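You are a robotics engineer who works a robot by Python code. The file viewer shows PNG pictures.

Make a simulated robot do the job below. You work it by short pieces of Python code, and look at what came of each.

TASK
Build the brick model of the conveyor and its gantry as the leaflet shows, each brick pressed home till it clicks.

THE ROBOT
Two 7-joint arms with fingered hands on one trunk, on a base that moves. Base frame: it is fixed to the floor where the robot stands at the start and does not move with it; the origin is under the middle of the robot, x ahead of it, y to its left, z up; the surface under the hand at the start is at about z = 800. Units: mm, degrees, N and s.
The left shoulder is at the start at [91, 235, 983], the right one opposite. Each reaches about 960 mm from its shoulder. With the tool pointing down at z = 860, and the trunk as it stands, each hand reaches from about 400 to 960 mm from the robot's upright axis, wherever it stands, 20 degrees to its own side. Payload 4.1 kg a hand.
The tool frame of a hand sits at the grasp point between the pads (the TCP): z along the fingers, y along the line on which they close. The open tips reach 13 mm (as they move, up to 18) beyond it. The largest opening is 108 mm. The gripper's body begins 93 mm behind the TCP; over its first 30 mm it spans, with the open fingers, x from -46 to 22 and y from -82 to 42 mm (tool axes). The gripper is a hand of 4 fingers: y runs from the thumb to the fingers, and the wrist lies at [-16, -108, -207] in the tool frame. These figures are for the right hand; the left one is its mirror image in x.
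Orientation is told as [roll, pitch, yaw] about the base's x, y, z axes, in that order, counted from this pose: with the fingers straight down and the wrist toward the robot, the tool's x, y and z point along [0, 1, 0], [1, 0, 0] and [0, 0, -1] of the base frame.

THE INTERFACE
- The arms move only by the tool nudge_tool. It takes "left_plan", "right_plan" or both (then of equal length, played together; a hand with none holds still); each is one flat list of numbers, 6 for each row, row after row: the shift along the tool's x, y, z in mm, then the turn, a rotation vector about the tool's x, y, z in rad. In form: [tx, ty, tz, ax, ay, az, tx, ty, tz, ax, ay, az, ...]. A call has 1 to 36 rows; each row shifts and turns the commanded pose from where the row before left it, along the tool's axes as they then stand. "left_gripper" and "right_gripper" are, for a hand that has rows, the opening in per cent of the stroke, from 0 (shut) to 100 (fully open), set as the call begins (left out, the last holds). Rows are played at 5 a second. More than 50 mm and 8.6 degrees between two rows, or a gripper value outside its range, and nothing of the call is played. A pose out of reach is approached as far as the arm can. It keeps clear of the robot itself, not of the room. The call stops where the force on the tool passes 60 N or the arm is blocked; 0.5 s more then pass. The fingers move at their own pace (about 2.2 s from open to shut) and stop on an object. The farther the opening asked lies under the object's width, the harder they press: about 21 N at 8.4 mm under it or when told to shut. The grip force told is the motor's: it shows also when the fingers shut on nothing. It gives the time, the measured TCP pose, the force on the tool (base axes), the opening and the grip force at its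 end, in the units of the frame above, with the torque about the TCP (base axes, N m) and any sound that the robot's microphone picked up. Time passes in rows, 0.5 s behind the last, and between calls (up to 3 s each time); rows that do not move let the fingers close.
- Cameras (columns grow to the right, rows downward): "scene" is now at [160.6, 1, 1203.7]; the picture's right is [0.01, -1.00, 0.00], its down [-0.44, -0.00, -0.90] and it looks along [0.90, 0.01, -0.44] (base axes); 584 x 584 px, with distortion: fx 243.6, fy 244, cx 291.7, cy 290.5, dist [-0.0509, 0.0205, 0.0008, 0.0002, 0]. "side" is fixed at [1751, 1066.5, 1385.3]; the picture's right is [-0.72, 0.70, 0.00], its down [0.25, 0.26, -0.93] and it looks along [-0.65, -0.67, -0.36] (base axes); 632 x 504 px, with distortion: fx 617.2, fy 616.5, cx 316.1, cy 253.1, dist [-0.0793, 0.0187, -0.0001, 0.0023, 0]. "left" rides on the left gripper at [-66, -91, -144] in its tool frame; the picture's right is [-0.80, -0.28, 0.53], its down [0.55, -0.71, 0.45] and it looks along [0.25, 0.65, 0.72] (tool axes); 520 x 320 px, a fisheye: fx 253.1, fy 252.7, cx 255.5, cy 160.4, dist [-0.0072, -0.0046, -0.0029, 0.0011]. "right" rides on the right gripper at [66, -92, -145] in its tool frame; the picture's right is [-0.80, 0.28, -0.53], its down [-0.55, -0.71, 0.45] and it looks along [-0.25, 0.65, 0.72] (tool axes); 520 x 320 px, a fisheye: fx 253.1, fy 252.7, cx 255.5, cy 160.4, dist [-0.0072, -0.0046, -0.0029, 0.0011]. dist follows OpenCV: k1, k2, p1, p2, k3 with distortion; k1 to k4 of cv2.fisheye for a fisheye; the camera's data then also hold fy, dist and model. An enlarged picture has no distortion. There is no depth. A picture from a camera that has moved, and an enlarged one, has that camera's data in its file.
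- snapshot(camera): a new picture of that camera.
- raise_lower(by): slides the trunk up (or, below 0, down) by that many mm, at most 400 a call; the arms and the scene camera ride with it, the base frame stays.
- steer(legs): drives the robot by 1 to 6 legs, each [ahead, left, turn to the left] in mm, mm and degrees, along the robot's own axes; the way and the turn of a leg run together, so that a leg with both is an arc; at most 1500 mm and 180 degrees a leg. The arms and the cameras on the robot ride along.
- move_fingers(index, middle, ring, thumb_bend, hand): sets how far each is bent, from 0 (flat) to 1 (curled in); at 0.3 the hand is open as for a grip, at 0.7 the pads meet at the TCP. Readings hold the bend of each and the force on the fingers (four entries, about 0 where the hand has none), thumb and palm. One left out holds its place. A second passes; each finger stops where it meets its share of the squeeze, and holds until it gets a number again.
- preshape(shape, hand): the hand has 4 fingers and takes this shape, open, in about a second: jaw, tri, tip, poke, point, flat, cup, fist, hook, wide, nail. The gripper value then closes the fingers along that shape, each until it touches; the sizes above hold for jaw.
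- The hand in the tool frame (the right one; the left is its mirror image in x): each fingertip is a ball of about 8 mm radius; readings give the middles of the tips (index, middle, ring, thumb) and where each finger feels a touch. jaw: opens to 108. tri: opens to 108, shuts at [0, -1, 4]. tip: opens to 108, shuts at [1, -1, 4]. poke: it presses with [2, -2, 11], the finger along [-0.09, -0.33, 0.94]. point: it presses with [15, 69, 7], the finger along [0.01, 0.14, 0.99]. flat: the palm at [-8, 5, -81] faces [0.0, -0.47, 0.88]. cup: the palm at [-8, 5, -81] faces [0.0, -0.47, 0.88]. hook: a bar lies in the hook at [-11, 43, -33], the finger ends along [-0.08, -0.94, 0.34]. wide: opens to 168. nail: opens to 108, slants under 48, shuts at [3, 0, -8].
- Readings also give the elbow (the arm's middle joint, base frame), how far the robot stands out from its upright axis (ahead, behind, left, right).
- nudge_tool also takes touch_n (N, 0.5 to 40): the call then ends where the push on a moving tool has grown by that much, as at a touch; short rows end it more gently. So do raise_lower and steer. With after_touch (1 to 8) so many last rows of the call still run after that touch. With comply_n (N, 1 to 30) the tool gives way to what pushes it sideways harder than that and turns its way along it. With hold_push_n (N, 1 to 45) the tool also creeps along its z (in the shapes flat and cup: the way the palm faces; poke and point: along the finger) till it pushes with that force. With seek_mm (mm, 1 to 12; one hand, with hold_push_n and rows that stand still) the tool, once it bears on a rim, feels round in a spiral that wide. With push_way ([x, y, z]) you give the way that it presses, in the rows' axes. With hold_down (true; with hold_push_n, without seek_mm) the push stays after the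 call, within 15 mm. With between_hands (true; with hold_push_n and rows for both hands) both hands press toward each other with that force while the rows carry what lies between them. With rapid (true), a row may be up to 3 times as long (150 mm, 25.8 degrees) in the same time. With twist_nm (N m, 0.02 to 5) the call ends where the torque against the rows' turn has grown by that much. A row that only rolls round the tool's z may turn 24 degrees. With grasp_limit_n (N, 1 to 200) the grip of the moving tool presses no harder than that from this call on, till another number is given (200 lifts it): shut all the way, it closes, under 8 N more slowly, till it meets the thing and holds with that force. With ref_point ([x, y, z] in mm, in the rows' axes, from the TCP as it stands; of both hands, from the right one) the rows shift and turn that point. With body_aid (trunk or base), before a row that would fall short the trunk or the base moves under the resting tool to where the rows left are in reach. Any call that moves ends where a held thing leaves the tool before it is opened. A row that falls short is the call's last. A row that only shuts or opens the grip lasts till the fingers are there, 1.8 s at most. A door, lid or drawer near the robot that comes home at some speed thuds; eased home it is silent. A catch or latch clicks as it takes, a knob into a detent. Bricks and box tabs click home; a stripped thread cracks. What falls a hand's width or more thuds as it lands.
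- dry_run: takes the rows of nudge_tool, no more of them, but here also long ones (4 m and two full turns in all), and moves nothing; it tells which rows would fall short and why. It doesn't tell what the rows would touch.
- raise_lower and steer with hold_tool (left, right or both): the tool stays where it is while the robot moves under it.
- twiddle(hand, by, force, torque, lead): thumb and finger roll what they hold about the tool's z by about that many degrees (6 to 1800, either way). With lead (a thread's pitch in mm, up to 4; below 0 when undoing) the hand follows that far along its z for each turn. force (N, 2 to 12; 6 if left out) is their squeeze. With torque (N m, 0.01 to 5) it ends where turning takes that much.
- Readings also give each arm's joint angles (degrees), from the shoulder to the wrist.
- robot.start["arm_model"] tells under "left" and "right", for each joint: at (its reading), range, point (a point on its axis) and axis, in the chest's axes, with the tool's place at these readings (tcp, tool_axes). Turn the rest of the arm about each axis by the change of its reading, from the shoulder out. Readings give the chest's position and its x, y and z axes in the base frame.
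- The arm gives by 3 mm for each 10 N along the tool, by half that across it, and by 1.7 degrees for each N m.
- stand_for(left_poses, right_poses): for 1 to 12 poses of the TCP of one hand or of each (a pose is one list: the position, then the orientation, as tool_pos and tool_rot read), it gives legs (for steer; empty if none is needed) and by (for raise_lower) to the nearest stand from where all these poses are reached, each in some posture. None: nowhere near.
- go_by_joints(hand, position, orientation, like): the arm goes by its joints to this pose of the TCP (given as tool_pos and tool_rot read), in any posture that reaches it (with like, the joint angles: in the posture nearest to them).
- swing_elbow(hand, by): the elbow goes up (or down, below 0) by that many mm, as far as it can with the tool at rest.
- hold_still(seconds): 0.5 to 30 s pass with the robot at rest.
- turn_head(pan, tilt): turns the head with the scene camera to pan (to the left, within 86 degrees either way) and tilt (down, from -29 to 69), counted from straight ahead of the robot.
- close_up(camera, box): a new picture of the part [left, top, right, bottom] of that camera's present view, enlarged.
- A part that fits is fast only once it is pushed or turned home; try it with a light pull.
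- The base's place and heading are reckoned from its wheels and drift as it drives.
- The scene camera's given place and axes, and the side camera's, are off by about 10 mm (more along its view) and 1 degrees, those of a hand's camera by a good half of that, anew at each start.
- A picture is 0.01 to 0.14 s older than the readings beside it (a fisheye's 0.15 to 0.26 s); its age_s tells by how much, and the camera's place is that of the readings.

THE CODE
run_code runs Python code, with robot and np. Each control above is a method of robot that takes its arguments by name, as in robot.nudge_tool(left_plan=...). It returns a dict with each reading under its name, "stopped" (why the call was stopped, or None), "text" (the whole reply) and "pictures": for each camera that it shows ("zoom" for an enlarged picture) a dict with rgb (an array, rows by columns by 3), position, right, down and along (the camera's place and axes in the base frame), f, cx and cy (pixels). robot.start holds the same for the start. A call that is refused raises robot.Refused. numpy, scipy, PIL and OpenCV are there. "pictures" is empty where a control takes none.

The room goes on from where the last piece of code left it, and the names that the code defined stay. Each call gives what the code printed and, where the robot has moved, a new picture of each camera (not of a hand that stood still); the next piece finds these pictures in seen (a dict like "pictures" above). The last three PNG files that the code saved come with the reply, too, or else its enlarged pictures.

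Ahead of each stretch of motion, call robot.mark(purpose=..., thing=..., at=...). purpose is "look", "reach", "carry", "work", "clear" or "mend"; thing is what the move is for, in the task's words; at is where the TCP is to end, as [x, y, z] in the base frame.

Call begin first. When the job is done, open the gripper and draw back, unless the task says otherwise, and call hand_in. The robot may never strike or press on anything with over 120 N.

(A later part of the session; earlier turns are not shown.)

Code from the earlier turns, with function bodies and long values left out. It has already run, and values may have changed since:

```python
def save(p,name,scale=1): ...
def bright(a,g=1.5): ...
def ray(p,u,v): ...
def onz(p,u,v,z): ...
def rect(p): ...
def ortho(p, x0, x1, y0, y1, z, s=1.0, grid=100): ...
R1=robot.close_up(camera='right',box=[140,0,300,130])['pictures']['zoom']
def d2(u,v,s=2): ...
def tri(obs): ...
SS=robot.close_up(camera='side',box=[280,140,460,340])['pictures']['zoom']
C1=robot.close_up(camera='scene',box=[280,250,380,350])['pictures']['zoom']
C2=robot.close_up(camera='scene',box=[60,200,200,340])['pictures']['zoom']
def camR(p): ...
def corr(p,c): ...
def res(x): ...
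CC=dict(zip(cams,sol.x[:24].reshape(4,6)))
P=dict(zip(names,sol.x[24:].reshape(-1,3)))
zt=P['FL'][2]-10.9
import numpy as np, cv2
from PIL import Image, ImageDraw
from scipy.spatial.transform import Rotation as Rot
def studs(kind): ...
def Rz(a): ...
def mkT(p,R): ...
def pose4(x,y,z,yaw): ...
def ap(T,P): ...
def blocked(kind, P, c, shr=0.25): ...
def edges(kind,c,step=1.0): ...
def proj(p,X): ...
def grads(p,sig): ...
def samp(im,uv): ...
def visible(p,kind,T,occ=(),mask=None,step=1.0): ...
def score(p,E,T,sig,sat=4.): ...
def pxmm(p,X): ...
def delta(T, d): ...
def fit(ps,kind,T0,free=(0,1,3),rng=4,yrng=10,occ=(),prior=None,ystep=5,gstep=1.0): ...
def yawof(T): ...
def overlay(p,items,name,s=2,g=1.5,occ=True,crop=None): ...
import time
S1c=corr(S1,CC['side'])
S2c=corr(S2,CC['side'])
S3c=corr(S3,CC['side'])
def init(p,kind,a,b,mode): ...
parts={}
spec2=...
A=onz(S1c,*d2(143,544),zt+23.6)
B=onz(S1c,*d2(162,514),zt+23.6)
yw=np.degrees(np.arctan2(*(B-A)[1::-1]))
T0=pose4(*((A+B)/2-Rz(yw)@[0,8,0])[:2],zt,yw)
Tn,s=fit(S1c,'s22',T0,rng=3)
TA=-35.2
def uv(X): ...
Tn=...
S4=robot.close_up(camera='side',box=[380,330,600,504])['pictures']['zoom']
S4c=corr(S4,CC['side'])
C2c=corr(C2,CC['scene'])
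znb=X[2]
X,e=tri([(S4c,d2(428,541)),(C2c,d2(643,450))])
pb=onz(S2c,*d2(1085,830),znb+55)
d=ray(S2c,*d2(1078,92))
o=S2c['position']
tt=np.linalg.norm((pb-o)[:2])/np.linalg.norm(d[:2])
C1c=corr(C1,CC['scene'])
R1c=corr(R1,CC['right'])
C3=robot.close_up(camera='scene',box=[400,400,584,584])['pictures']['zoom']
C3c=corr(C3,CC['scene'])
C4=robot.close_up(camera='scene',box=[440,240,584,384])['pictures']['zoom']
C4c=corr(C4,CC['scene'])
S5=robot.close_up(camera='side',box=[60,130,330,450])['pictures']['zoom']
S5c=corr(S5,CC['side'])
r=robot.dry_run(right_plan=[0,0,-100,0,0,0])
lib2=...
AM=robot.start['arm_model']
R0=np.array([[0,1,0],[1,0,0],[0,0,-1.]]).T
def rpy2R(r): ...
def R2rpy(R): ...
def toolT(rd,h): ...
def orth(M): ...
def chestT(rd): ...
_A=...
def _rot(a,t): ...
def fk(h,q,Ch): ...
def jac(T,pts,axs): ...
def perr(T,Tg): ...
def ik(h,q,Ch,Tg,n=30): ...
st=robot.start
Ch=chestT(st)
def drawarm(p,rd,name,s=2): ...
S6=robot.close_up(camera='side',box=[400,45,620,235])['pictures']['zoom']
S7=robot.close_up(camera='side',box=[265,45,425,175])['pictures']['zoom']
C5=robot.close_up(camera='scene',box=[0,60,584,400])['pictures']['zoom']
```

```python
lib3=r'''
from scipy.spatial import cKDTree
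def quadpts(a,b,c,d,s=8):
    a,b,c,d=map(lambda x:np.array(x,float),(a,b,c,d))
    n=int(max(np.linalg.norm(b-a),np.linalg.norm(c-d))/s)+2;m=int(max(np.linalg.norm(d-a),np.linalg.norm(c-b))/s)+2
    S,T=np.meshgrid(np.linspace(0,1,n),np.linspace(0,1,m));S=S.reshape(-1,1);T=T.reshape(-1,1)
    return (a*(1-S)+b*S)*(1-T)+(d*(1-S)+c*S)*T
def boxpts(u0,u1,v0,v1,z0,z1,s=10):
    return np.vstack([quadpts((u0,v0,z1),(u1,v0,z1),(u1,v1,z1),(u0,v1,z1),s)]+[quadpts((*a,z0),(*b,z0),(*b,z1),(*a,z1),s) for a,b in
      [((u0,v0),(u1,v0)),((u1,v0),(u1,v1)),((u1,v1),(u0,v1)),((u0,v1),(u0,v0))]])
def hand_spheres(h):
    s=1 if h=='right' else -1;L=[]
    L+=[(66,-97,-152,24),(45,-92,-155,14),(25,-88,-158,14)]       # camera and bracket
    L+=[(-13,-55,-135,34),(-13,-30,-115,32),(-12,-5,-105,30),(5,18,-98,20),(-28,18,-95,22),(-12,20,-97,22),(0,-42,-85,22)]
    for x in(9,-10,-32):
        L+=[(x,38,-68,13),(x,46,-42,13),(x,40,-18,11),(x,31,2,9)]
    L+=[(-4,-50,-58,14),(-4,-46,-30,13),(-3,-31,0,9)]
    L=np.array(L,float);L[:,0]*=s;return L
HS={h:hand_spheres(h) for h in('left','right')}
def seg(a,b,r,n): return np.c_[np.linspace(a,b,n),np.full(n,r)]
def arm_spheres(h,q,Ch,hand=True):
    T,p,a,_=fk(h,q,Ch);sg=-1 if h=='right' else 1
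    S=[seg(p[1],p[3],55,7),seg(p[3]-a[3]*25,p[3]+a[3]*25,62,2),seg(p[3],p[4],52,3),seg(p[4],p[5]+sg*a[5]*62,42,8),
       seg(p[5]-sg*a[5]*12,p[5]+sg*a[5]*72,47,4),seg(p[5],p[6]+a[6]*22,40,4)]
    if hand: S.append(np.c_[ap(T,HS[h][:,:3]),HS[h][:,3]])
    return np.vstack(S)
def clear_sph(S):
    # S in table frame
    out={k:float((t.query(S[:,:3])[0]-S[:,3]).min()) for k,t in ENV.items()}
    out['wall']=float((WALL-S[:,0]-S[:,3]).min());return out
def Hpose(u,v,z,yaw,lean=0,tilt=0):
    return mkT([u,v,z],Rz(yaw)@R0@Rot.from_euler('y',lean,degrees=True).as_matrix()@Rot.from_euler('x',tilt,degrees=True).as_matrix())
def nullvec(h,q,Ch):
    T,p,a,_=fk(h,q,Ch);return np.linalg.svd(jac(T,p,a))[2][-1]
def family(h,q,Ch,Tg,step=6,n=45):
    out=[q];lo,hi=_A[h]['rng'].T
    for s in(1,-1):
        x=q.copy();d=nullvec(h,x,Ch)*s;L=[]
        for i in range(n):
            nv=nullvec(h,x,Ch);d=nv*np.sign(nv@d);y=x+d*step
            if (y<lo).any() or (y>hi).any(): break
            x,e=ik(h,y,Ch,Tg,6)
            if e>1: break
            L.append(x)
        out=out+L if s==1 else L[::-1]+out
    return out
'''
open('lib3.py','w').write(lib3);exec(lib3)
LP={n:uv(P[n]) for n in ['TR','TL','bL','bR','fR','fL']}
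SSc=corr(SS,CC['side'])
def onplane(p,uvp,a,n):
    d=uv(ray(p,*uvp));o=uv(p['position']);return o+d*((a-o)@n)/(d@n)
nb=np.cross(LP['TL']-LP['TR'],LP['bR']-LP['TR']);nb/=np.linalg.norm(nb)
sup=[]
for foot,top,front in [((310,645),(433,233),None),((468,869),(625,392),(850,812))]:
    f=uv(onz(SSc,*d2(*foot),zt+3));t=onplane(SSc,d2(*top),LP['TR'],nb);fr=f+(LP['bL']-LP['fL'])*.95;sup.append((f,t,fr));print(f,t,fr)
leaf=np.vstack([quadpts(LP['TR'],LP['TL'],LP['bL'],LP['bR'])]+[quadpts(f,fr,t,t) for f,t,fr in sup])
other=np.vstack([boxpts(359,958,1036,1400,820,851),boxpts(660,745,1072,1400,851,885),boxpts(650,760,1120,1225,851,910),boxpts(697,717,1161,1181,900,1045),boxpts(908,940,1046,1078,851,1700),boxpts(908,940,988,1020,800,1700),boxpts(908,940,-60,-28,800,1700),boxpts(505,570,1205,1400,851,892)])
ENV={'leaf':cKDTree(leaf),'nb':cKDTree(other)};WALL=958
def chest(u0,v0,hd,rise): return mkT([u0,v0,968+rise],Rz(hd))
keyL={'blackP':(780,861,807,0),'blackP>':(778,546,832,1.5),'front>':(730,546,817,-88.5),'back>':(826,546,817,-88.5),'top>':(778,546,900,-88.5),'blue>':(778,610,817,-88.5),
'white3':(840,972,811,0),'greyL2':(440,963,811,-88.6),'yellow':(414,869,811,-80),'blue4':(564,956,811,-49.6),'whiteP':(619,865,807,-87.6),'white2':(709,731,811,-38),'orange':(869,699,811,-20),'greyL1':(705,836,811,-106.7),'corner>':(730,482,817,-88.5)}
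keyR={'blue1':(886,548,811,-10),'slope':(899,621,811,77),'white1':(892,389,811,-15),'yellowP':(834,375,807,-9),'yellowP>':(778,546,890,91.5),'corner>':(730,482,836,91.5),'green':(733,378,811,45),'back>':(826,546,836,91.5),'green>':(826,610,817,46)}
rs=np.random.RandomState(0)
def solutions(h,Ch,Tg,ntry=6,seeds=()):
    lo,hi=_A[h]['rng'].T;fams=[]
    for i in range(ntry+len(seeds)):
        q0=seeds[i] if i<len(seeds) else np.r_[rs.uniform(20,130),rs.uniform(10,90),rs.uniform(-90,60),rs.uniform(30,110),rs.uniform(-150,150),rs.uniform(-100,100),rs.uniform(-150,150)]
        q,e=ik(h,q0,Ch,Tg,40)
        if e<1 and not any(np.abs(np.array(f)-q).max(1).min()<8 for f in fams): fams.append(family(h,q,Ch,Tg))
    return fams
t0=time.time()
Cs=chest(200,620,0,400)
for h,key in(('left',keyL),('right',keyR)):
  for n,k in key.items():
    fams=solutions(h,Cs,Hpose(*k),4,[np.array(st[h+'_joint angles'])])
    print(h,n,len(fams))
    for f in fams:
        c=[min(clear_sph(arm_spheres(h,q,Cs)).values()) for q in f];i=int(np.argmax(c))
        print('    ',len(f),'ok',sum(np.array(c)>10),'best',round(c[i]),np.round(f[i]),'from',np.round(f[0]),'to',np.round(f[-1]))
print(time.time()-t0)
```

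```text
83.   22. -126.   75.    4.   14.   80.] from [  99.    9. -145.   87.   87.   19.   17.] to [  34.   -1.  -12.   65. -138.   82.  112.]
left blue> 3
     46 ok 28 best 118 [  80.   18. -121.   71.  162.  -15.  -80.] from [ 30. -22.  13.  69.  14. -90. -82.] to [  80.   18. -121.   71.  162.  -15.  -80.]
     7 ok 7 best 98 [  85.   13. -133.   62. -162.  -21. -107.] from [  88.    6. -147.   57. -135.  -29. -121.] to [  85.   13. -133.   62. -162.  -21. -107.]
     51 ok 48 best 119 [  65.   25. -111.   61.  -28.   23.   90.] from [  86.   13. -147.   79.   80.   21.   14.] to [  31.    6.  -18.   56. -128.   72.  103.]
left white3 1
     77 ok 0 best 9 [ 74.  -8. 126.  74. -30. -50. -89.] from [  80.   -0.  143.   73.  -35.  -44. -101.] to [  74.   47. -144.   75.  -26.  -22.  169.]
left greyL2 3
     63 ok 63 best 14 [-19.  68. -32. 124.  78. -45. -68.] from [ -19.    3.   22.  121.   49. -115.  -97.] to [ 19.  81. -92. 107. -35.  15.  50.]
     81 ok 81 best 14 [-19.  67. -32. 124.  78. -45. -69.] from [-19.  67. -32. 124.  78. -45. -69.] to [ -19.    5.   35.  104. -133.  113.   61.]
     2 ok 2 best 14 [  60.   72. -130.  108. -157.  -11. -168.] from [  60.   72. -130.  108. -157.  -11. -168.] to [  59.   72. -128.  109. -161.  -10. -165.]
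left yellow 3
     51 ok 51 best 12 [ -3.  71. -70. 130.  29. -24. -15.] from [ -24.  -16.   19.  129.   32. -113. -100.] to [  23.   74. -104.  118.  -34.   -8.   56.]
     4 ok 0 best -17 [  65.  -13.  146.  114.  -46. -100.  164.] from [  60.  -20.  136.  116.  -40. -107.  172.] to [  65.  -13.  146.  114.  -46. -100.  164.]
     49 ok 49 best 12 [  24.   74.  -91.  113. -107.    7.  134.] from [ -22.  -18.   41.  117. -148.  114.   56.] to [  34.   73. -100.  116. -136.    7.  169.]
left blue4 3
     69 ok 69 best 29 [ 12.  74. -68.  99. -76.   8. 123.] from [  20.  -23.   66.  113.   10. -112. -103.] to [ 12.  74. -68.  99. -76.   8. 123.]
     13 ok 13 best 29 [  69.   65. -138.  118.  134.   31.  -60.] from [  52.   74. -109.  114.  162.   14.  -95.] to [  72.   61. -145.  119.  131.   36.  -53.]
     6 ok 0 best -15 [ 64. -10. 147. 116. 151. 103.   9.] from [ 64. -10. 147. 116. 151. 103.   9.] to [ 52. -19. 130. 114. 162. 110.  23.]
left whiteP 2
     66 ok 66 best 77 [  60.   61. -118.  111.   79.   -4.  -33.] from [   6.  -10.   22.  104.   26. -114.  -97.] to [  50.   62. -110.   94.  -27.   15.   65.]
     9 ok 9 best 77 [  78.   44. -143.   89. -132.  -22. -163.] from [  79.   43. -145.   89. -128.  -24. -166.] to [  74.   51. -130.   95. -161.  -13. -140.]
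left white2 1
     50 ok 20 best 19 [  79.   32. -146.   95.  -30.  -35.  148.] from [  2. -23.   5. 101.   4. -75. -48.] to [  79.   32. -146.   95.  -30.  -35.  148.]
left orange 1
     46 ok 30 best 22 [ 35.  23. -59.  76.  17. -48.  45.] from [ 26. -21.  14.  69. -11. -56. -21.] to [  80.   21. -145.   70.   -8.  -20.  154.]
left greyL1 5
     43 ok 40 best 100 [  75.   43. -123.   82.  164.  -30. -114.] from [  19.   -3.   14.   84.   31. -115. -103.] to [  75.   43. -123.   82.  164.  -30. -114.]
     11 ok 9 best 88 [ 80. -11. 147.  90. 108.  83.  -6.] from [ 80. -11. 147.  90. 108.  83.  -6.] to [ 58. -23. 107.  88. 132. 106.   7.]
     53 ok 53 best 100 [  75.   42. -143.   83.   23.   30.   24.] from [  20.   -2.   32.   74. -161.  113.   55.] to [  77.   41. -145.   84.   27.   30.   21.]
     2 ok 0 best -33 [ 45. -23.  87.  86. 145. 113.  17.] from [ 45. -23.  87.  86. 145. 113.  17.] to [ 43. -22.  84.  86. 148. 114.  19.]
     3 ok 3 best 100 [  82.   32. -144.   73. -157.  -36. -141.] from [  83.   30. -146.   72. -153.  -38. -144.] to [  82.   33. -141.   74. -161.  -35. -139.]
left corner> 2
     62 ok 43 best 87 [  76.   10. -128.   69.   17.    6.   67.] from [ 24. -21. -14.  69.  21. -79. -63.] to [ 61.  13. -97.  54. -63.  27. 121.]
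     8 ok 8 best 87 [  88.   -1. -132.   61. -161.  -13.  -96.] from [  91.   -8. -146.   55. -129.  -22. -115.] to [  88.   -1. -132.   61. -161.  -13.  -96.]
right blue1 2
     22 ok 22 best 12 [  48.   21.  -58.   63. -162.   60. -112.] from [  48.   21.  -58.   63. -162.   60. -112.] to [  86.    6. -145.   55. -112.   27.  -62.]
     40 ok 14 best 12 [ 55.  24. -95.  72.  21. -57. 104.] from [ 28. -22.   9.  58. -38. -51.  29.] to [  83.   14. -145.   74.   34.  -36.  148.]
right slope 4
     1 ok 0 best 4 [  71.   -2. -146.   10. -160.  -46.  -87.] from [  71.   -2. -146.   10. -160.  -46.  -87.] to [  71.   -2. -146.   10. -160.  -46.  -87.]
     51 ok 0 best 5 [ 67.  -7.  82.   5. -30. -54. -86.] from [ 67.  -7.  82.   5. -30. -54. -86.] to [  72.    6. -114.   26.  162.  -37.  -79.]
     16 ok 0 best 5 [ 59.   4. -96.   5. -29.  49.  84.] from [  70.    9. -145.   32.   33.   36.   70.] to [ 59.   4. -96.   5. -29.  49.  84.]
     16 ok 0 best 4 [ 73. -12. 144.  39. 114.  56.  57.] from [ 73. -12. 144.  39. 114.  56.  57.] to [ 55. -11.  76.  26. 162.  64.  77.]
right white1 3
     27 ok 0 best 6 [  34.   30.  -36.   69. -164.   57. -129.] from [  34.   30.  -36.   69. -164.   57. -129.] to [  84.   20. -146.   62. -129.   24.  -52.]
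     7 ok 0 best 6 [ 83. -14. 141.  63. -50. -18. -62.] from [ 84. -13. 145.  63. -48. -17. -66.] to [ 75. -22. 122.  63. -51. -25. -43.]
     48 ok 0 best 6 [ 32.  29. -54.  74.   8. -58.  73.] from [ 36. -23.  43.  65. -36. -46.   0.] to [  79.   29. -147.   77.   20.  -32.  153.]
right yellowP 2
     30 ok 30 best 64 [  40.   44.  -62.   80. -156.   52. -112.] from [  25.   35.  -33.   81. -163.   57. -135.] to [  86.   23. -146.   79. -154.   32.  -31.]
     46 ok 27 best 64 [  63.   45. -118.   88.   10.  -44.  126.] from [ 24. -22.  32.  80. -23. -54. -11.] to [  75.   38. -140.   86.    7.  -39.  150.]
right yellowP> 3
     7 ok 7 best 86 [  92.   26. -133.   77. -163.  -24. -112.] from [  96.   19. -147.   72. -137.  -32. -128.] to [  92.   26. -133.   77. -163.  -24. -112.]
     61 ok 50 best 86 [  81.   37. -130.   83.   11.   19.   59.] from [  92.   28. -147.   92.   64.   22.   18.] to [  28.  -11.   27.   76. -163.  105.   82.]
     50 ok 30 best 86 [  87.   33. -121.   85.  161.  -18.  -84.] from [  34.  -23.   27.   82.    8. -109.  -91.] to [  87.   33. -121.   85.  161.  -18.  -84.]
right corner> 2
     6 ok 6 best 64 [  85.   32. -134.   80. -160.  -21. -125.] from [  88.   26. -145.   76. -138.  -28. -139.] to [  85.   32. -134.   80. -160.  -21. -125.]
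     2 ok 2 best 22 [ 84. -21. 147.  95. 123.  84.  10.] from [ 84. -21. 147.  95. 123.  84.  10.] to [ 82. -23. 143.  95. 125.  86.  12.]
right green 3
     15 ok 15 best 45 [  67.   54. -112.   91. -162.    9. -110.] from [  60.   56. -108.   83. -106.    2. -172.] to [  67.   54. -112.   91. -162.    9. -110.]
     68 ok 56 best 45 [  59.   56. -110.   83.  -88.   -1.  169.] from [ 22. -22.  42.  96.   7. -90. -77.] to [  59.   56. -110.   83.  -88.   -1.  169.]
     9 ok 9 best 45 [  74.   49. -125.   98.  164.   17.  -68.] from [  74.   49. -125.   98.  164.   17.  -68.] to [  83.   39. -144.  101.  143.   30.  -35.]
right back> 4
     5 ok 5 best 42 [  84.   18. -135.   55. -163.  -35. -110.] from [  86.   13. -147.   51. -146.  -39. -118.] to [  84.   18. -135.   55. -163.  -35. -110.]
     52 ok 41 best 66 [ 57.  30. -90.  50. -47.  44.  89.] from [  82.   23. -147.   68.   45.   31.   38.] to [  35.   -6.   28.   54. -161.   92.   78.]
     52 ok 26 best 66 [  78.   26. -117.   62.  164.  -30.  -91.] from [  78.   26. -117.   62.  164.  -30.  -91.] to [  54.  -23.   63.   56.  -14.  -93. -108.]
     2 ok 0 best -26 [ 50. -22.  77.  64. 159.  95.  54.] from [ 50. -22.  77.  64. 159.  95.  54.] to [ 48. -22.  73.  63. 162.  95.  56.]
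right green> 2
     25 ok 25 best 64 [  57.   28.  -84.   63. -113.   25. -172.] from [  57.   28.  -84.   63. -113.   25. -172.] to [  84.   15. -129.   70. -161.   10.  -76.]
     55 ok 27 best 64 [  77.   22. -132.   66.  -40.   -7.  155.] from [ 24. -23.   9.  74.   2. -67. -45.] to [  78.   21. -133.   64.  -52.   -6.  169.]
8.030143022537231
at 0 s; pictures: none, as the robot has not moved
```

```python
def famtable(h,Cs,k,seed,every=5):
    q,e=ik(h,seed,Cs,Hpose(*k),60)
    if e>1: print('  none');return
    f=family(h,q,Cs,Hpose(*k),n=60)
    for q in f[::every]:
        c=clear_sph(arm_spheres(h,q,Cs));print('   ',np.round(q).astype(int),'elbow',np.round(fk(h,q,Cs)[1][3]).astype(int),{a:round(b) for a,b in c.items()})
for stand in [(200,620,0,400),(250,620,0,460)]:
    Cs=chest(*stand);print(stand)
    for n in ['blackP>','front>','white2']:
        print(n);famtable('left',Cs,keyL[n],np.array([35,25,-50,80,30,-60,10.]))
```

```text
(200, 620, 0, 400)
blackP>
    [ 13 -23 -24  71 -37 -62  40] elbow [ 363  694 1035] {'leaf': -40, 'nb': 305, 'wall': 121}
    [ 19 -10 -41  73 -24 -69  54] elbow [ 403  762 1021] {'leaf': -39, 'nb': 248, 'wall': 121}
    [ 27   0 -57  76 -11 -74  69] elbow [ 457  821 1034] {'leaf': -39, 'nb': 219, 'wall': 121}
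    [ 38   9 -74  80   2 -76  85] elbow [ 519  861 1073] {'leaf': -43, 'nb': 211, 'wall': 121}
    [ 51  13 -91  82  13 -73 101] elbow [ 579  873 1132] {'leaf': -7, 'nb': 244, 'wall': 121}
    [  65   14 -108   85   23  -68  118] elbow [ 626  855 1202] {'leaf': 12, 'nb': 248, 'wall': 121}
    [  78    9 -125   86   31  -59  134] elbow [ 651  808 1271] {'leaf': 18, 'nb': 242, 'wall': 121}
    [  89    1 -141   86   36  -48  152] elbow [ 650  742 1327] {'leaf': 24, 'nb': 275, 'wall': 121}
front>
    [ 20 -21  -6  76  18 -86 -70] elbow [ 408  709 1043] {'leaf': -35, 'nb': 294, 'wall': 164}
    [ 21  -8 -23  79  33 -80 -57] elbow [ 426  780 1026] {'leaf': -38, 'nb': 231, 'wall': 161}
    [ 27   4 -40  82  46 -70 -44] elbow [ 463  851 1036] {'leaf': -43, 'nb': 194, 'wall': 159}
    [ 35  14 -57  84  56 -57 -33] elbow [ 514  905 1072] {'leaf': -22, 'nb': 187, 'wall': 158}
    [ 46  21 -75  85  65 -43 -23] elbow [ 567  930 1128] {'leaf': 15, 'nb': 214, 'wall': 157}
    [ 59  23 -94  85  70 -27 -12] elbow [ 613  925 1192] {'leaf': 50, 'nb': 216, 'wall': 156}
    [  70   21 -112   85   70  -12    2] elbow [ 644  896 1247] {'leaf': 54, 'nb': 215, 'wall': 156}
    [  74   19 -122   84   55   -3   22] elbow [ 653  878 1268] {'leaf': 68, 'nb': 215, 'wall': 156}
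    [  75   19 -126   80   35    2   43] elbow [ 653  875 1268] {'leaf': 82, 'nb': 215, 'wall': 159}
    [  74   19 -126   76   13    5   64] elbow [ 650  879 1261] {'leaf': 86, 'nb': 217, 'wall': 162}
    [  72   19 -123   71   -8    9   83] elbow [ 646  885 1250] {'leaf': 86, 'nb': 211, 'wall': 166}
    [  68   20 -116   67  -31   15  100] elbow [ 638  894 1233] {'leaf': 86, 'nb': 206, 'wall': 156}
    [  63   21 -104   63  -53   22  114] elbow [ 625  906 1208] {'leaf': 86, 'nb': 206, 'wall': 140}
    [ 56  21 -89  61 -74  31 122] elbow [ 603  917 1172] {'leaf': 74, 'nb': 215, 'wall': 131}
    [ 47  19 -70  61 -92  42 124] elbow [ 570  918 1129] {'leaf': 41, 'nb': 222, 'wall': 129}
    [  38   14  -51   61 -109   54  121] elbow [ 531  902 1086] {'leaf': 7, 'nb': 201, 'wall': 132}
white2
    [  1 -21   3 102   5 -75 -46] elbow [ 306  725 1011] {'leaf': -38, 'nb': 222, 'wall': 180}
    [  0  -5 -13 103  11 -71 -27] elbow [296 819 988] {'leaf': -34, 'nb': 180, 'wall': 180}
    [  2  11 -28 104  16 -64  -8] elbow [312 917 991] {'leaf': -37, 'nb': 116, 'wall': 180}
    [  9  25 -43 105  18 -57  11] elbow [ 351 1000 1021] {'leaf': -24, 'nb': 108, 'wall': 180}
    [ 18  36 -59 105  16 -49  30] elbow [ 404 1056 1067] {'leaf': -10, 'nb': 134, 'wall': 180}
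    [ 29  43 -75 104  11 -43  50] elbow [ 458 1083 1118] {'leaf': 3, 'nb': 161, 'wall': 180}
    [ 41  46 -92 103   4 -38  69] elbow [ 509 1087 1167] {'leaf': 14, 'nb': 166, 'wall': 180}
    [  52   46 -108  101   -5  -34   90] elbow [ 554 1074 1213] {'leaf': 19, 'nb': 155, 'wall': 180}
    [  63   43 -122   99  -15  -32  111] elbow [ 595 1046 1255] {'leaf': 19, 'nb': 164, 'wall': 180}
    [  73   38 -136   96  -25  -33  133] elbow [ 630 1002 1293] {'leaf': 19, 'nb': 163, 'wall': 180}
(250, 620, 0, 460)
blackP>
    [  5 -21 -29  68 -42 -55  47] elbow [ 373  708 1080] {'leaf': -35, 'nb': 317, 'wall': 121}
    [ 12  -9 -46  71 -29 -63  60] elbow [ 414  774 1066] {'leaf': -34, 'nb': 265, 'wall': 121}
    [ 22   1 -63  73 -16 -69  75] elbow [ 472  829 1077] {'leaf': -37, 'nb': 245, 'wall': 121}
    [ 33   8 -80  77  -4 -72  91] elbow [ 538  862 1111] {'leaf': -38, 'nb': 239, 'wall': 121}
    [ 46  11 -97  79   8 -72 108] elbow [ 603  868 1163] {'leaf': 7, 'nb': 254, 'wall': 121}
    [  60   10 -114   81   18  -68  125] elbow [ 654  843 1226] {'leaf': 15, 'nb': 230, 'wall': 121}
    [  73    5 -131   83   27  -60  142] elbow [ 683  791 1289] {'leaf': 22, 'nb': 226, 'wall': 121}
    [  84   -5 -147   84   33  -51  159] elbow [ 682  721 1339] {'leaf': 30, 'nb': 267, 'wall': 121}
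front>
    [ 12 -21 -10  75  18 -79 -74] elbow [ 414  715 1086] {'leaf': -38, 'nb': 313, 'wall': 165}
    [ 14  -8 -27  78  31 -73 -60] elbow [ 432  787 1068] {'leaf': -34, 'nb': 253, 'wall': 162}
    [ 20   4 -44  81  43 -64 -46] elbow [ 472  857 1076] {'leaf': -50, 'nb': 222, 'wall': 160}
    [ 29  14 -62  82  52 -51 -33] elbow [ 528  908 1108] {'leaf': -21, 'nb': 217, 'wall': 158}
    [ 41  20 -80  83  57 -37 -20] elbow [ 586  929 1156] {'leaf': 32, 'nb': 219, 'wall': 157}
    [ 52  21 -98  84  58 -23  -5] elbow [ 635  923 1209] {'leaf': 52, 'nb': 206, 'wall': 156}
    [  60   20 -112   82   48  -12   15] elbow [ 663  904 1245] {'leaf': 62, 'nb': 192, 'wall': 156}
    [  63   18 -120   79   31   -5   37] elbow [ 672  892 1259] {'leaf': 82, 'nb': 191, 'wall': 158}
    [  64   18 -123   75   11    0   58] elbow [ 674  887 1261] {'leaf': 86, 'nb': 193, 'wall': 161}
    [  63   18 -122   70  -10    4   78] elbow [ 671  888 1257] {'leaf': 86, 'nb': 194, 'wall': 165}
    [  61   18 -117   66  -32    9   97] elbow [ 665  892 1246] {'leaf': 86, 'nb': 193, 'wall': 160}
    [  57   19 -107   63  -54   16  112] elbow [ 653  902 1228] {'leaf': 86, 'nb': 192, 'wall': 142}
    [ 50  19 -92  61 -76  25 121] elbow [ 629  913 1198] {'leaf': 86, 'nb': 201, 'wall': 132}
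    [ 41  18 -74  60 -94  36 122] elbow [ 592  917 1159] {'leaf': 60, 'nb': 225, 'wall': 130}
    [  32   14  -55   61 -110   48  119] elbow [ 546  904 1119] {'leaf': 17, 'nb': 227, 'wall': 134}
    [  24    7  -35   62 -125   59  112] elbow [ 499  872 1088] {'leaf': -19, 'nb': 224, 'wall': 142}
white2
    [ -6 -23   4  99   7 -67 -53] elbow [ 313  714 1073] {'leaf': -33, 'nb': 222, 'wall': 180}
    [ -8  -7 -12 100  11 -62 -34] elbow [ 296  803 1049] {'leaf': -31, 'nb': 222, 'wall': 180}
    [ -6   8 -27 100  13 -56 -14] elbow [ 307  898 1047] {'leaf': -33, 'nb': 171, 'wall': 180}
    [  0  21 -42 101  12 -50   6] elbow [ 343  980 1065] {'leaf': -30, 'nb': 160, 'wall': 180}
    [  9  32 -57 100   8 -44  27] elbow [ 395 1038 1097] {'leaf': -17, 'nb': 157, 'wall': 180}
    [ 19  39 -73  99   2 -39  48] elbow [ 452 1070 1136] {'leaf': 1, 'nb': 172, 'wall': 180}
    [ 30  43 -89  98  -6 -36  69] elbow [ 508 1081 1176] {'leaf': 13, 'nb': 172, 'wall': 180}
    [  41   43 -104   96  -14  -35   90] elbow [ 561 1073 1215] {'leaf': 19, 'nb': 153, 'wall': 180}
    [  53   41 -120   94  -22  -35  112] elbow [ 612 1048 1254] {'leaf': 19, 'nb': 158, 'wall': 180}
    [  63   35 -135   93  -28  -38  133] elbow [ 658 1002 1292] {'leaf': 19, 'nb': 163, 'wall': 180}
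at 0 s; pictures: none, as the robot has not moved
```

```python
def swivel(h,q,Ch):
    p=fk(h,q,Ch)[1];a=p[5]-p[1];a/=np.linalg.norm(a);e=p[3]-p[1];e-=a*(e@a)
    dn=np.array([0,0,-1.]);dn-=a*(dn@a);dn/=np.linalg.norm(dn);o=np.cross(a,dn)*(1 if h=='left' else -1)
    return float(np.degrees(np.arctan2(e@o,e@dn)))
print([swivel(h,np.array(st[h+'_joint angles']),Ch) for h in('left','right')])
def interval(h,Cs,k,seed):
    q,e=ik(h,seed,Cs,Hpose(*k),60)
    if e>1: return 'unreach'
    f=family(h,q,Cs,Hpose(*k),step=8,n=40)
    ok=[(swivel(h,q,Cs),q) for q in f if min(clear_sph(arm_spheres(h,q,Cs,False)).values())>12]
    if not ok: return 'coll'
    s=[o[0] for o in ok];return f'{min(s):.0f}..{max(s):.0f}/e{ok[0][1][3]:.0f}'
t0=time.time()
names_=['blackP','blackP>','front>','back>','corner>','white3','greyL2','yellow','white2','orange']
print(names_)
for stand in [(200,620,0,400),(200,620,-25,400),(200,620,-45,400),(200,620,-25,300),(200,620,-45,300),(200,680,-25,400),(200,680,-45,350),(260,650,-25,400),(140,680,-30,400)]:
    Cs=chest(*stand);print(stand,[interval('left',Cs,keyL[n],np.array([50,35,-60,80,30,-60,10.])) for n in names_])
print(time.time()-t0)
```

```text
[52.31882128569426, 78.48819918302256]
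['blackP', 'blackP>', 'front>', 'back>', 'corner>', 'white3', 'greyL2', 'yellow', 'white2', 'orange']
(200, 620, 0, 400) ['16..145/e94', '95..146/e85', '59..121/e85', '70..144/e59', '74..123/e78', '-124..150/e73', '21..147/e121', '-4..171/e129', '89..141/e103', '39..144/e75']
(200, 620, -25, 400) ['-110..159/e105', '82..140/e103', '56..116/e104', '-123..124/e67', '58..116/e99', '-111..156/e87', '-178..180/e124', '31..150/e133', '91..152/e113', '39..148/e95']
(200, 620, -45, 400) ['-88..170/e109', '82..137/e114', '58..161/e114', '-104..119/e83', '55..156/e111', '-93..153/e90', '-166..-109/e94', '-178..-98/e123', '-179..177/e116', '-111..162/e98']
(200, 620, -25, 300) ['-118..146/e117', '87..141/e118', '31..125/e117', '51..127/e101', '63..127/e113', '-123..152/e99', '50..102/e115', '-179..179/e133', '94..144/e130', '24..142/e109']
(200, 620, -45, 300) ['-101..170/e120', '86..138/e130', '46..153/e128', '67..124/e114', '70..148/e125', '-103..154/e101', '-152..-120/e108', '-154..-111/e121', '105..167/e132', '-118..151/e110']
(200, 680, -25, 400) ['15..153/e107', '80..142/e97', '42..116/e99', '46..123/e82', '47..116/e92', '-114..160/e92', '32..150/e129', '-176..180/e136', '82..145/e113', '25..145/e91']
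(200, 680, -45, 350) ['-101..169/e119', '76..137/e117', '33..151/e118', '-112..119/e86', '50..150/e113', '-104..163/e102', '-169..-117/e110', '-177..-107/e121', '90..163/e126', '-116..151/e104']
(260, 650, -25, 400) ['23..157/e114', '71..136/e106', '36..149/e109', '35..115/e95', '39..147/e103', '-111..163/e100', '42..161/e128', '-179..178/e135', '81..149/e119', '23..145/e102']
(140, 680, -30, 400) ['-115..157/e99', '85..145/e93', '51..115/e94', '-129..145/e50', '65..114/e88', '-115..155/e82', '25..148/e125', '-178..178/e134', '87..149/e109', '-124..148/e77']
14.348307847976685
at 0 s; pictures: none, as the robot has not moved
```

```python
S8=robot.close_up(camera='side',box=[400,110,560,400])['pictures']['zoom'];S8c=corr(S8,CC['side'])
a=np.asarray(S8c['rgb']).astype(float);a=np.clip(255*(a/255)**.5*1.1,0,255).astype(np.uint8)
im=Image.fromarray(a).resize((a.shape[1]*2,a.shape[0]*2),Image.LANCZOS);d=ImageDraw.Draw(im)
def ln(a,b,c): d.line([tuple(x) for x in proj(S8c,[a,b])*2],fill=c)
for x,c in((0,'red'),(100,'yellow'),(-100,'cyan')):
    ln([x,-150,500],[x,150,500],c)
    ln([x,100,300],[x,100,800],c);ln([x,-100,300],[x,-100,800],c)
for x,c in((150,'red'),(200,'yellow')):
    ln([x,-150,850],[x,150,850],c)
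im.save('a.png');print(im.size)
```

```text
(1264, 1008)
at 0 s; pictures: a.png
```

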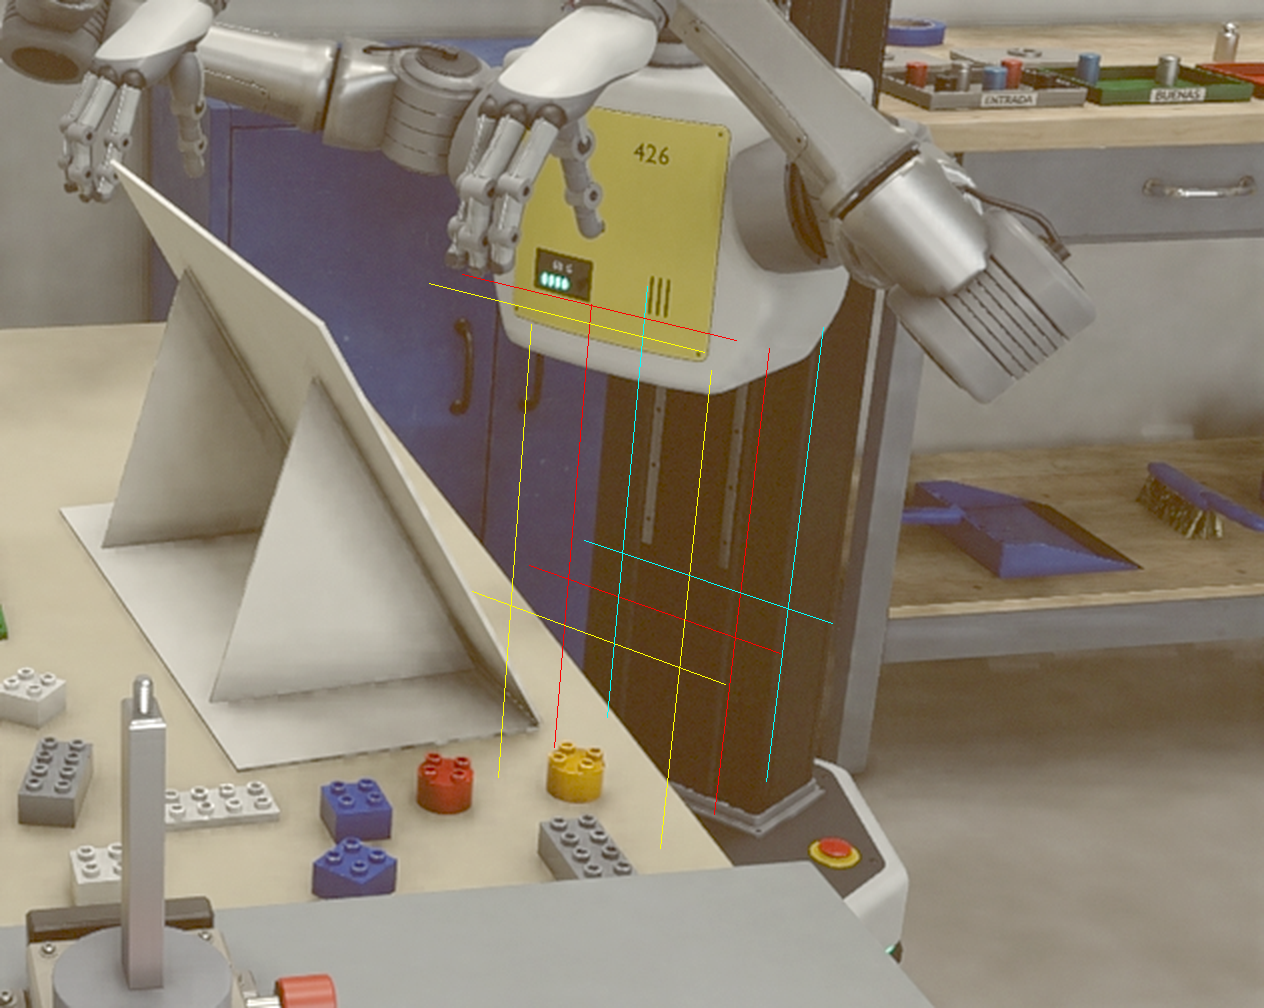

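```python
C5c=corr(C5,CC['scene'])
print('left leg foot',uv(onz(C5c,*d2(440,1058,2.4),0)),uv(onz(C5c,*d2(417,1035,2.4),0)))
for z in(200,250,280): print(z,[onz(S8c,*d2(*q),z) for q in((835,852),(908,882),(835,765),(758,835))])
for z in(0,60): print(z,onz(S8c,*d2(897,957),z))
C6=robot.close_up(camera='scene',box=[120,300,300,480])['pictures']['zoom'];overlay(corr(C6,CC['scene']),[],'a.png',s=1.5,g=2.3)
for stand in [(250,600,-10,400),(250,600,-20,400),(280,590,-15,400)]:
    Cs=chest(*stand);print(stand,[(n,interval('left',Cs,keyL[n],np.array([50,35,-60,80,30,-60,10.]))) for n in names_])
    kk={'blue1':(886,548,811,-10),'slope':(899,621,811,77,12),'white1':(892,389,811,-15),'yellowP':(834,375,807,-9),'yellowP>':(778,546,890,91.5),'corner>':(730,482,836,91.5),'green':(733,378,811,81),'back>':(826,546,836,91.5),'green>':(826,610,817,46)}
    print('   ',[(n,interval('right',Cs,k,np.array([50,35,-60,80,-120,60,-120.])),interval('right',Cs,k,np.array([50,35,-60,80,30,-60,60.]))) for n,k in kk.items()])
print(Hpose(0,0,0,77,12)@np.array([-16,-108,-207,1]))
```

```text
left leg foot [397.42 995.03   0.  ] [ 396.62 1084.38    0.  ]
200 [array([-183.8 ,  145.64,  200.  ]), array([-184.04,  230.09,  200.  ]), array([-363.45,   45.76,  200.  ]), array([-155.13,   68.8 ,  200.  ])]
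250 [array([-102.67,  184.  ,  250.  ]), array([-102.9,  264.9,  250. ]), array([-274.78,   88.31,  250.  ]), array([-75.21, 110.38, 250.  ])]
280 [array([-54.  , 207.01, 280.  ]), array([-54.22, 285.78, 280.  ]), array([-221.58,  113.83,  280.  ]), array([-27.25, 135.32, 280.  ])]
0 [-345.44  161.78    0.  ]
60 [-255.11  200.49   60.  ]
(250, 600, -10, 400) [('blackP', '24..147/e107'), ('blackP>', '84..142/e101'), ('front>', '51..116/e103'), ('back>', '55..124/e86'), ('corner>', '56..116/e97'), ('white3', '-117..156/e88'), ('greyL2', '34..161/e124'), ('yellow', '19..152/e133'), ('white2', '88..143/e114'), ('orange', '35..143/e94')]
    [('blue1', '74..163/e62', '81..145/e71'), ('slope', 'unreach', 'unreach'), ('white1', '68..166/e70', '32..142/e73'), ('yellowP', '69..167/e83', '36..144/e86'), ('yellowP>', '158..173/e72', '43..144/e93'), ('corner>', '156..170/e76', '43..144/e97'), ('green', '155..168/e75', '-5..144/e88'), ('back>', '163..174/e52', '45..143/e64'), ('green>', '83..154/e63', '82..137/e80')]
(250, 600, -20, 400) [('blackP', '31..156/e111'), ('blackP>', '79..138/e107'), ('front>', '46..153/e109'), ('back>', '44..117/e94'), ('corner>', '49..142/e104'), ('white3', '-112..159/e92'), ('greyL2', '-180..178/e125'), ('yellow', '38..156/e133'), ('white2', '89..153/e117'), ('orange', '37..149/e100')]
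    [('blue1', '80..157/e48', '94..143/e60'), ('slope', 'unreach', 'unreach'), ('white1', '65..160/e58', '40..140/e63'), ('yellowP', '59..169/e74', '43..140/e78'), ('yellowP>', '162..175/e61', '42..142/e82'), ('corner>', '160..172/e67', '45..142/e88'), ('green', '159..171/e66', '-9..142/e79'), ('back>', '175..180/e36', '55..144/e58'), ('green>', 'unreach', '99..122/e69')]
(280, 590, -15, 400) [('blackP', '34..155/e113'), ('blackP>', '76..137/e108'), ('front>', '43..148/e110'), ('back>', '47..116/e96'), ('corner>', '45..150/e105'), ('white3', '-111..159/e95'), ('greyL2', '-178..179/e125'), ('yellow', '39..159/e133'), ('white2', '90..148/e118'), ('orange', '34..144/e102')]
    [('blue1', '78..162/e63', '79..145/e71'), ('slope', 'unreach', 'unreach'), ('white1', '71..165/e72', '29..142/e74'), ('yellowP', '72..167/e85', '33..138/e87'), ('yellowP>', '157..174/e72', '40..144/e94'), ('corner>', '154..168/e77', '39..145/e98'), ('green', '154..169/e76', '-8..144/e92'), ('back>', '164..174/e53', '37..141/e74'), ('green>', '80..155/e65', '80..140/e80')]
[  32.89 -118.43  199.15    1.  ]
at 0 s; pictures: a.png
```

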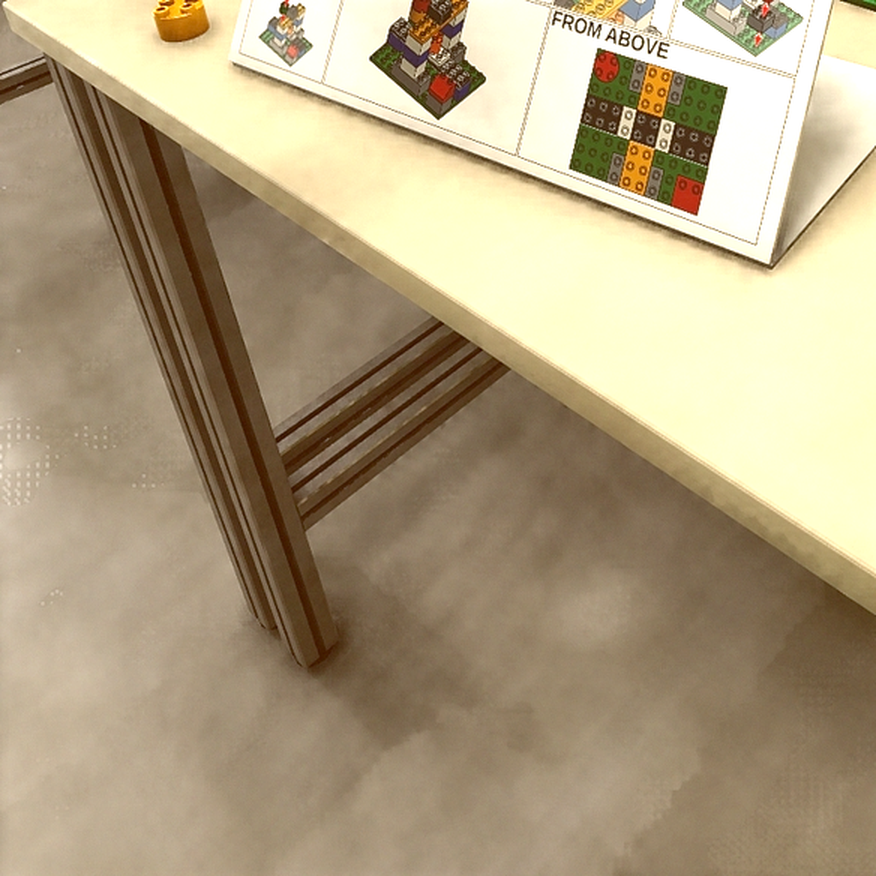

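```python
def interval2(h,Cs,k,seed):
    q,e=ik(h,seed,Cs,Hpose(*k),60)
    if e>1: return 'unreach'
    f=family(h,q,Cs,Hpose(*k),step=8,n=40)
    ok=[(swivel(h,q,Cs),q) for q in f if min(clear_sph(arm_spheres(h,q,Cs,False)).values())>12]
    if not ok: return 'coll'
    s=np.array([o[0] for o in ok]);i=np.argmin(abs(s-110));q=ok[i][1]
    return f'{min(s):.0f}..{max(s):.0f} at{s[i]:.0f} {np.round(q).astype(int)} '+str({a:round(b) for a,b in clear_sph(arm_spheres(h,q,Cs)).items()})
Cs=chest(270,600,-12,400)
sL=np.array([50,35,-80,80,30,-50,60.])
for n,k in {**keyL,'blue1':(886,548,811,-10),'blue1b':(886,548,811,-100,15),'slope':(906,619,811,-103,18),'white1':(892,389,811,-15),'yellowP':(834,375,807,-9),'green':(733,378,811,-98.7),'green>':(826,610,817,-43.5),'blue2':(853,803,811,-65)}.items():
    print('L',n,interval2('left',Cs,k,sL))
for n,k in {'blue1':(886,548,811,-10),'blue1b':(886,548,811,80,-12),'slope':(906,619,811,77,-12),'white1':(892,389,811,-15),'white1b':(892,389,811,75,-10),'yellowP':(834,375,807,-9),'yellowP>':(778,546,890,91.5),'corner>':(730,482,836,91.5),'green':(733,378,811,81),'back>':(826,546,836,91.5),'green>':(826,610,817,46),'blue>':(778,482,817,91.5)}.items():
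    print('R',n,interval2('right',Cs,k,sL))
```

```text
L blackP 25..151 at112 [ 26  68 -90 110 -12 -53 116] {'leaf': 88, 'nb': 108, 'wall': 119}
L blackP> 76..139 at110 [  70   25 -124  107   21  -76  144] {'leaf': 23, 'nb': 157, 'wall': 121}
L front> 47..140 at110 [  62   40 -118   98   -1  -12   67] {'leaf': 86, 'nb': 115, 'wall': 138}
L back> 43..117 at110 [  63   37 -111   75  -33   11  100] {'leaf': 176, 'nb': 122, 'wall': 61}
L top> 38..122 at109 [  69   46 -110  109   35  -17   35] {'leaf': 104, 'nb': 95, 'wall': 110}
L blue> 30..116 at110 [  57   48 -109  101   34  -11   25] {'leaf': 120, 'nb': 110, 'wall': 109}
L white3 -95..157 at109 [ 12  72 -66  98  -4 -33 100] {'leaf': 187, 'nb': 9, 'wall': 59}
L greyL2 38..163 at109 [-51  49  -2 102 -85  53  67] {'leaf': 103, 'nb': 14, 'wall': 453}
L yellow 29..157 at109 [ -54   40   -5  113 -101   47   84] {'leaf': 12, 'nb': 77, 'wall': 491}
L blue4 -7..126 at110 [-42  59 -12 103 -82  22 107] {'leaf': 138, 'nb': 29, 'wall': 327}
L whiteP 2..134 at110 [ -7  72 -49 122  69 -29 -46] {'leaf': 69, 'nb': 108, 'wall': 272}
L white2 87..146 at109 [  35   62 -102  114  -22  -43   98] {'leaf': 19, 'nb': 125, 'wall': 180}
L orange 29..142 at111 [  54   52 -110   97   -3  -43  113] {'leaf': 140, 'nb': 121, 'wall': 22}
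L greyL1 11..158 at110 [ 25  69 -75  89 -57  38  74] {'leaf': 100, 'nb': 69, 'wall': 159}
L corner> 48..133 at110 [  67   31 -120   93   -2  -12   76] {'leaf': 87, 'nb': 136, 'wall': 129}
L blue1 53..143 at109 [  66   29 -117   89   16  -54  124] {'leaf': 133, 'nb': 141, 'wall': 8}
L blue1b 50..114 at110 [  62   36 -112   73   -9    7   57] {'leaf': 177, 'nb': 126, 'wall': 37}
L slope 37..126 at110 [  58   43 -108   72  -10   13   47] {'leaf': 181, 'nb': 93, 'wall': 20}
L white1 57..142 at110 [  72    8 -120   67   32  -47  118] {'leaf': 121, 'nb': 264, 'wall': 0}
L yellowP 59..145 at112 [  74    4 -123   73   34  -57  129] {'leaf': 66, 'nb': 289, 'wall': 61}
L green 56..114 at110 [  71   16 -119   82   37   -8   40] {'leaf': 75, 'nb': 214, 'wall': 137}
L green> 36..145 at108 [  58   46 -112   98   -5  -34  100] {'leaf': 129, 'nb': 111, 'wall': 64}
L blue2 21..119 at109 [ 37  65 -82  99  62 -14  -3] {'leaf': 165, 'nb': 59, 'wall': 44}
R blue1 82..139 at107 [  71   10 -119   75   28  -54  122] {'leaf': 60, 'nb': 350, 'wall': 12}
R blue1b 29..122 at110 [  69   16 -120   58   -5   11   68] {'leaf': 115, 'nb': 325, 'wall': 26}
R slope 59..125 at110 [  70    7 -110   62   77  -12  -11] {'leaf': 86, 'nb': 307, 'wall': 5}
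R white1 29..144 at111 [  67   27 -117   81   21  -50  122] {'leaf': 84, 'nb': 296, 'wall': 6}
R white1b -3..157 at109 [  63   31 -112   57  -12   21   66] {'leaf': 189, 'nb': 242, 'wall': 17}
R yellowP 40..142 at111 [  64   34 -118   91   10  -51  122] {'leaf': 62, 'nb': 288, 'wall': 64}
R yellowP> 42..144 at107 [  73   29 -101   97   93  -27  -31] {'leaf': 86, 'nb': 283, 'wall': 104}
R corner> 18..155 at110 [  66   34 -113   81  -40   22   90] {'leaf': 64, 'nb': 274, 'wall': 160}
R green 10..157 at110 [  58   45 -107   79  -38   22   84] {'leaf': 110, 'nb': 261, 'wall': 173}
R back> 39..141 at109 [ 69  21 -98  76 111 -31 -54] {'leaf': 119, 'nb': 312, 'wall': 59}
R green> 80..140 at109 [  71   14 -121   78    9  -21   91] {'leaf': 58, 'nb': 330, 'wall': 64}
R blue> 8..154 at109 [  66   29 -113   69  -30   27   80] {'leaf': 115, 'nb': 275, 'wall': 112}
at 0 s; pictures: none, as the robot has not moved
```

```python
def ik_psi(h,q,Cs,Tg,psi,n=25):
    q,e=ik(h,q,Cs,Tg,40);lo,hi=_A[h]['rng'].T
    if e>1: return q,e
    for i in range(n):
        s=swivel(h,q,Cs);d=(psi-s+180)%360-180
        if abs(d)<1: break
        nv=nullvec(h,q,Cs);g=((swivel(h,q+nv*.5,Cs)-s+180)%360-180)/.5
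        if abs(g)<.02: break
        y=q+nv*np.clip(d/g,-8,8)
        if (y<lo).any() or (y>hi).any(): break
        q,e=ik(h,y,Cs,Tg,6)
    return q,e
allL={**keyL,'blue1':(886,548,811,-100,15),'slope':(906,619,811,-103,18),'white1':(892,389,811,-15,0,8),'yellowP':(834,375,807,-9),'green':(733,378,811,-98.7),'blue2':(853,803,811,-65)}
for stand in [(215,545,-15,400),(180,545,-15,400),(215,500,-15,400),(200,560,-25,400),(215,545,-15,340),(240,520,0,400)]:
    Cs=chest(*stand);Q=[];cl=[];bad=[]
    for n,k in allL.items():
        q,e=ik_psi('left',sL,Cs,Hpose(*k),108)
        if e>1: bad.append(n);continue
        Q.append(q);cl.append((round(clear_sph(arm_spheres('left',q,Cs,False))['leaf']),n))
    Q=np.array(Q);print(stand,bad,'min',Q.min(0).round(),'max',Q.max(0).round(),sorted(cl)[:3])
```

```text
(215, 545, -15, 400) [] min [ -52.   16. -118.   61.  -87.  -71.    1.] max [ 69.  72.   0. 109.  65.  56. 135.] [(19, 'blackP>'), (26, 'white2'), (60, 'green')]
(180, 545, -15, 400) [] min [ -47.   15. -117.   51.  -84.  -67.  -14.] max [ 69.  71.  -4. 105.  80.  53. 131.] [(17, 'blackP>'), (27, 'white2'), (53, 'yellowP')]
(215, 500, -15, 400) [] min [ -53.   23. -117.   61.  -82.  -70.  -11.] max [ 67.  72.   3. 111.  72.  60. 132.] [(18, 'blackP>'), (20, 'white2'), (56, 'front>')]
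(200, 560, -25, 400) [] min [ -59.   27. -114.   66.  -89.  -73.    4.] max [ 65.  72.   9. 112.  59.  58. 136.] [(19, 'blackP>'), (26, 'white2'), (63, 'yellowP')]
(215, 545, -15, 340) [] min [ -58.   21. -115.   70.  -88.  -75.  -17.] max [ 74.  78.   8. 120.  75.  58. 134.] [(18, 'blackP>'), (23, 'white2'), (60, 'yellowP')]
(240, 520, 0, 400) [] min [ -34.    0. -121.   52.  -84.  -67.  -12.] max [ 72.  70. -19. 105.  78.  54. 132.] [(17, 'blackP>'), (27, 'white2'), (53, 'yellowP')]
at 0 s; pictures: none, as the robot has not moved
```

```python
T_tab=mkT([0,0,0],Rz(TA))   # table frame -> base frame
LOG=[]
def rec(r):
    global RD
    RD=r;LOG.append({k:v for k,v in r.items() if k!='pictures'});return r
def brief(r,h='left'):
    T=np.linalg.inv(T_tab)@toolT(r,h);q=np.array(r[h+'_joint angles']);Cs=np.linalg.inv(T_tab)@chestT(r)
    print('t',r['clock'],'stop',r['stopped'],'| tcp',T[:3,3],'rot',np.array(r[h+'_tool_rot'])-[0,0,TA],'F',r[h+'_wrist_force'],'w',r[h+'_grip_width'],'gf',r[h+'_finger_force'],'| q',q,'psi',round(swivel(h,q,Cs)),'chest z',r['chest position'][2])
robot.mark(purpose='reach',thing='blue brick',at=[1160,165,811])
r=rec(robot.raise_lower(by=400));brief(r)
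r=rec(robot.turn_head(pan=5,tilt=58));print(r['text'])
```

```text
t 5.5 stop None | tcp [ 358.97  571.04 1441.7 ] rot [ 0.1  0.1 35.2] F [-0.2, 1.1, -0.2] w 107.5 gf 0.2 | q [  73.2   56.4  -21.9  114.6   69.3 -115.5   56.2] psi 52 chest z 1369.2
clock: 6.9
left_tool_pos: [622.3, 258.7, 1441.0]
left_tool_rot: [0.1, 0.1, 0.0]
left_wrist_force: [-0.2, -0.3, -0.3]
left_ft_torque: [0.0, -0.01, -0.04]
left_grip_width: 107.5
left_finger_force: 0.1
left_shape: jaw
left_bend: [0.3, 0.3, 0.3, 0.3]
left_finger forces: [0.1, 0.0, 0.0, 0.1, 0.0, 0.1]
left_fingertips: [[-9.1, 60.3, 3.8], [9.2, 61.9, 4.3], [27.0, 62.4, -0.5], [6.6, -60.4, 2.0]]
left_joint angles: [73.4, 56.4, -21.9, 114.5, 69.3, -115.6, 56.2]
left_elbow: [391.1, 474.2, 1397.4]
right_tool_pos: [527.6, -192.3, 1392.1]
right_tool_rot: [-0.1, 0.1, 0.0]
right_wrist_force: [0.4, -0.4, 0.3]
right_ft_torque: [0.02, 0.0, -0.03]
right_grip_width: 107.9
right_finger_force: 0.0
right_shape: jaw
right_bend: [0.3, 0.3, 0.3, 0.3]
right_finger forces: [0.1, 0.0, 0.0, 0.0, 0.1, 0.0]
right_fingertips: [[9.1, 61.4, 3.8], [-9.9, 62.3, 3.7], [-28.7, 62.0, 0.3], [-7.1, -61.2, 1.7]]
right_joint angles: [84.2, 68.6, -38.7, 114.2, -99.9, 102.0, -119.8]
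right_elbow: [345.5, -508.1, 1470.5]
trunk travel left (down, up): [-875.0, 65.0]
robot x, y, heading: [-1.3, -2.2, 0.4]
stands out: [704.0, 289.0, 558.0, 586.0]
chest position: [5.5, 0.3, 1369.1]
chest axes: [[1.0, 0.0, -0.0042], [0.0, 1.0, 0.0], [0.0042, 0.0, 1.0]]
head pan, tilt: [4.9, 58.0]
at 7 s; pictures: scene, right, left, side
```

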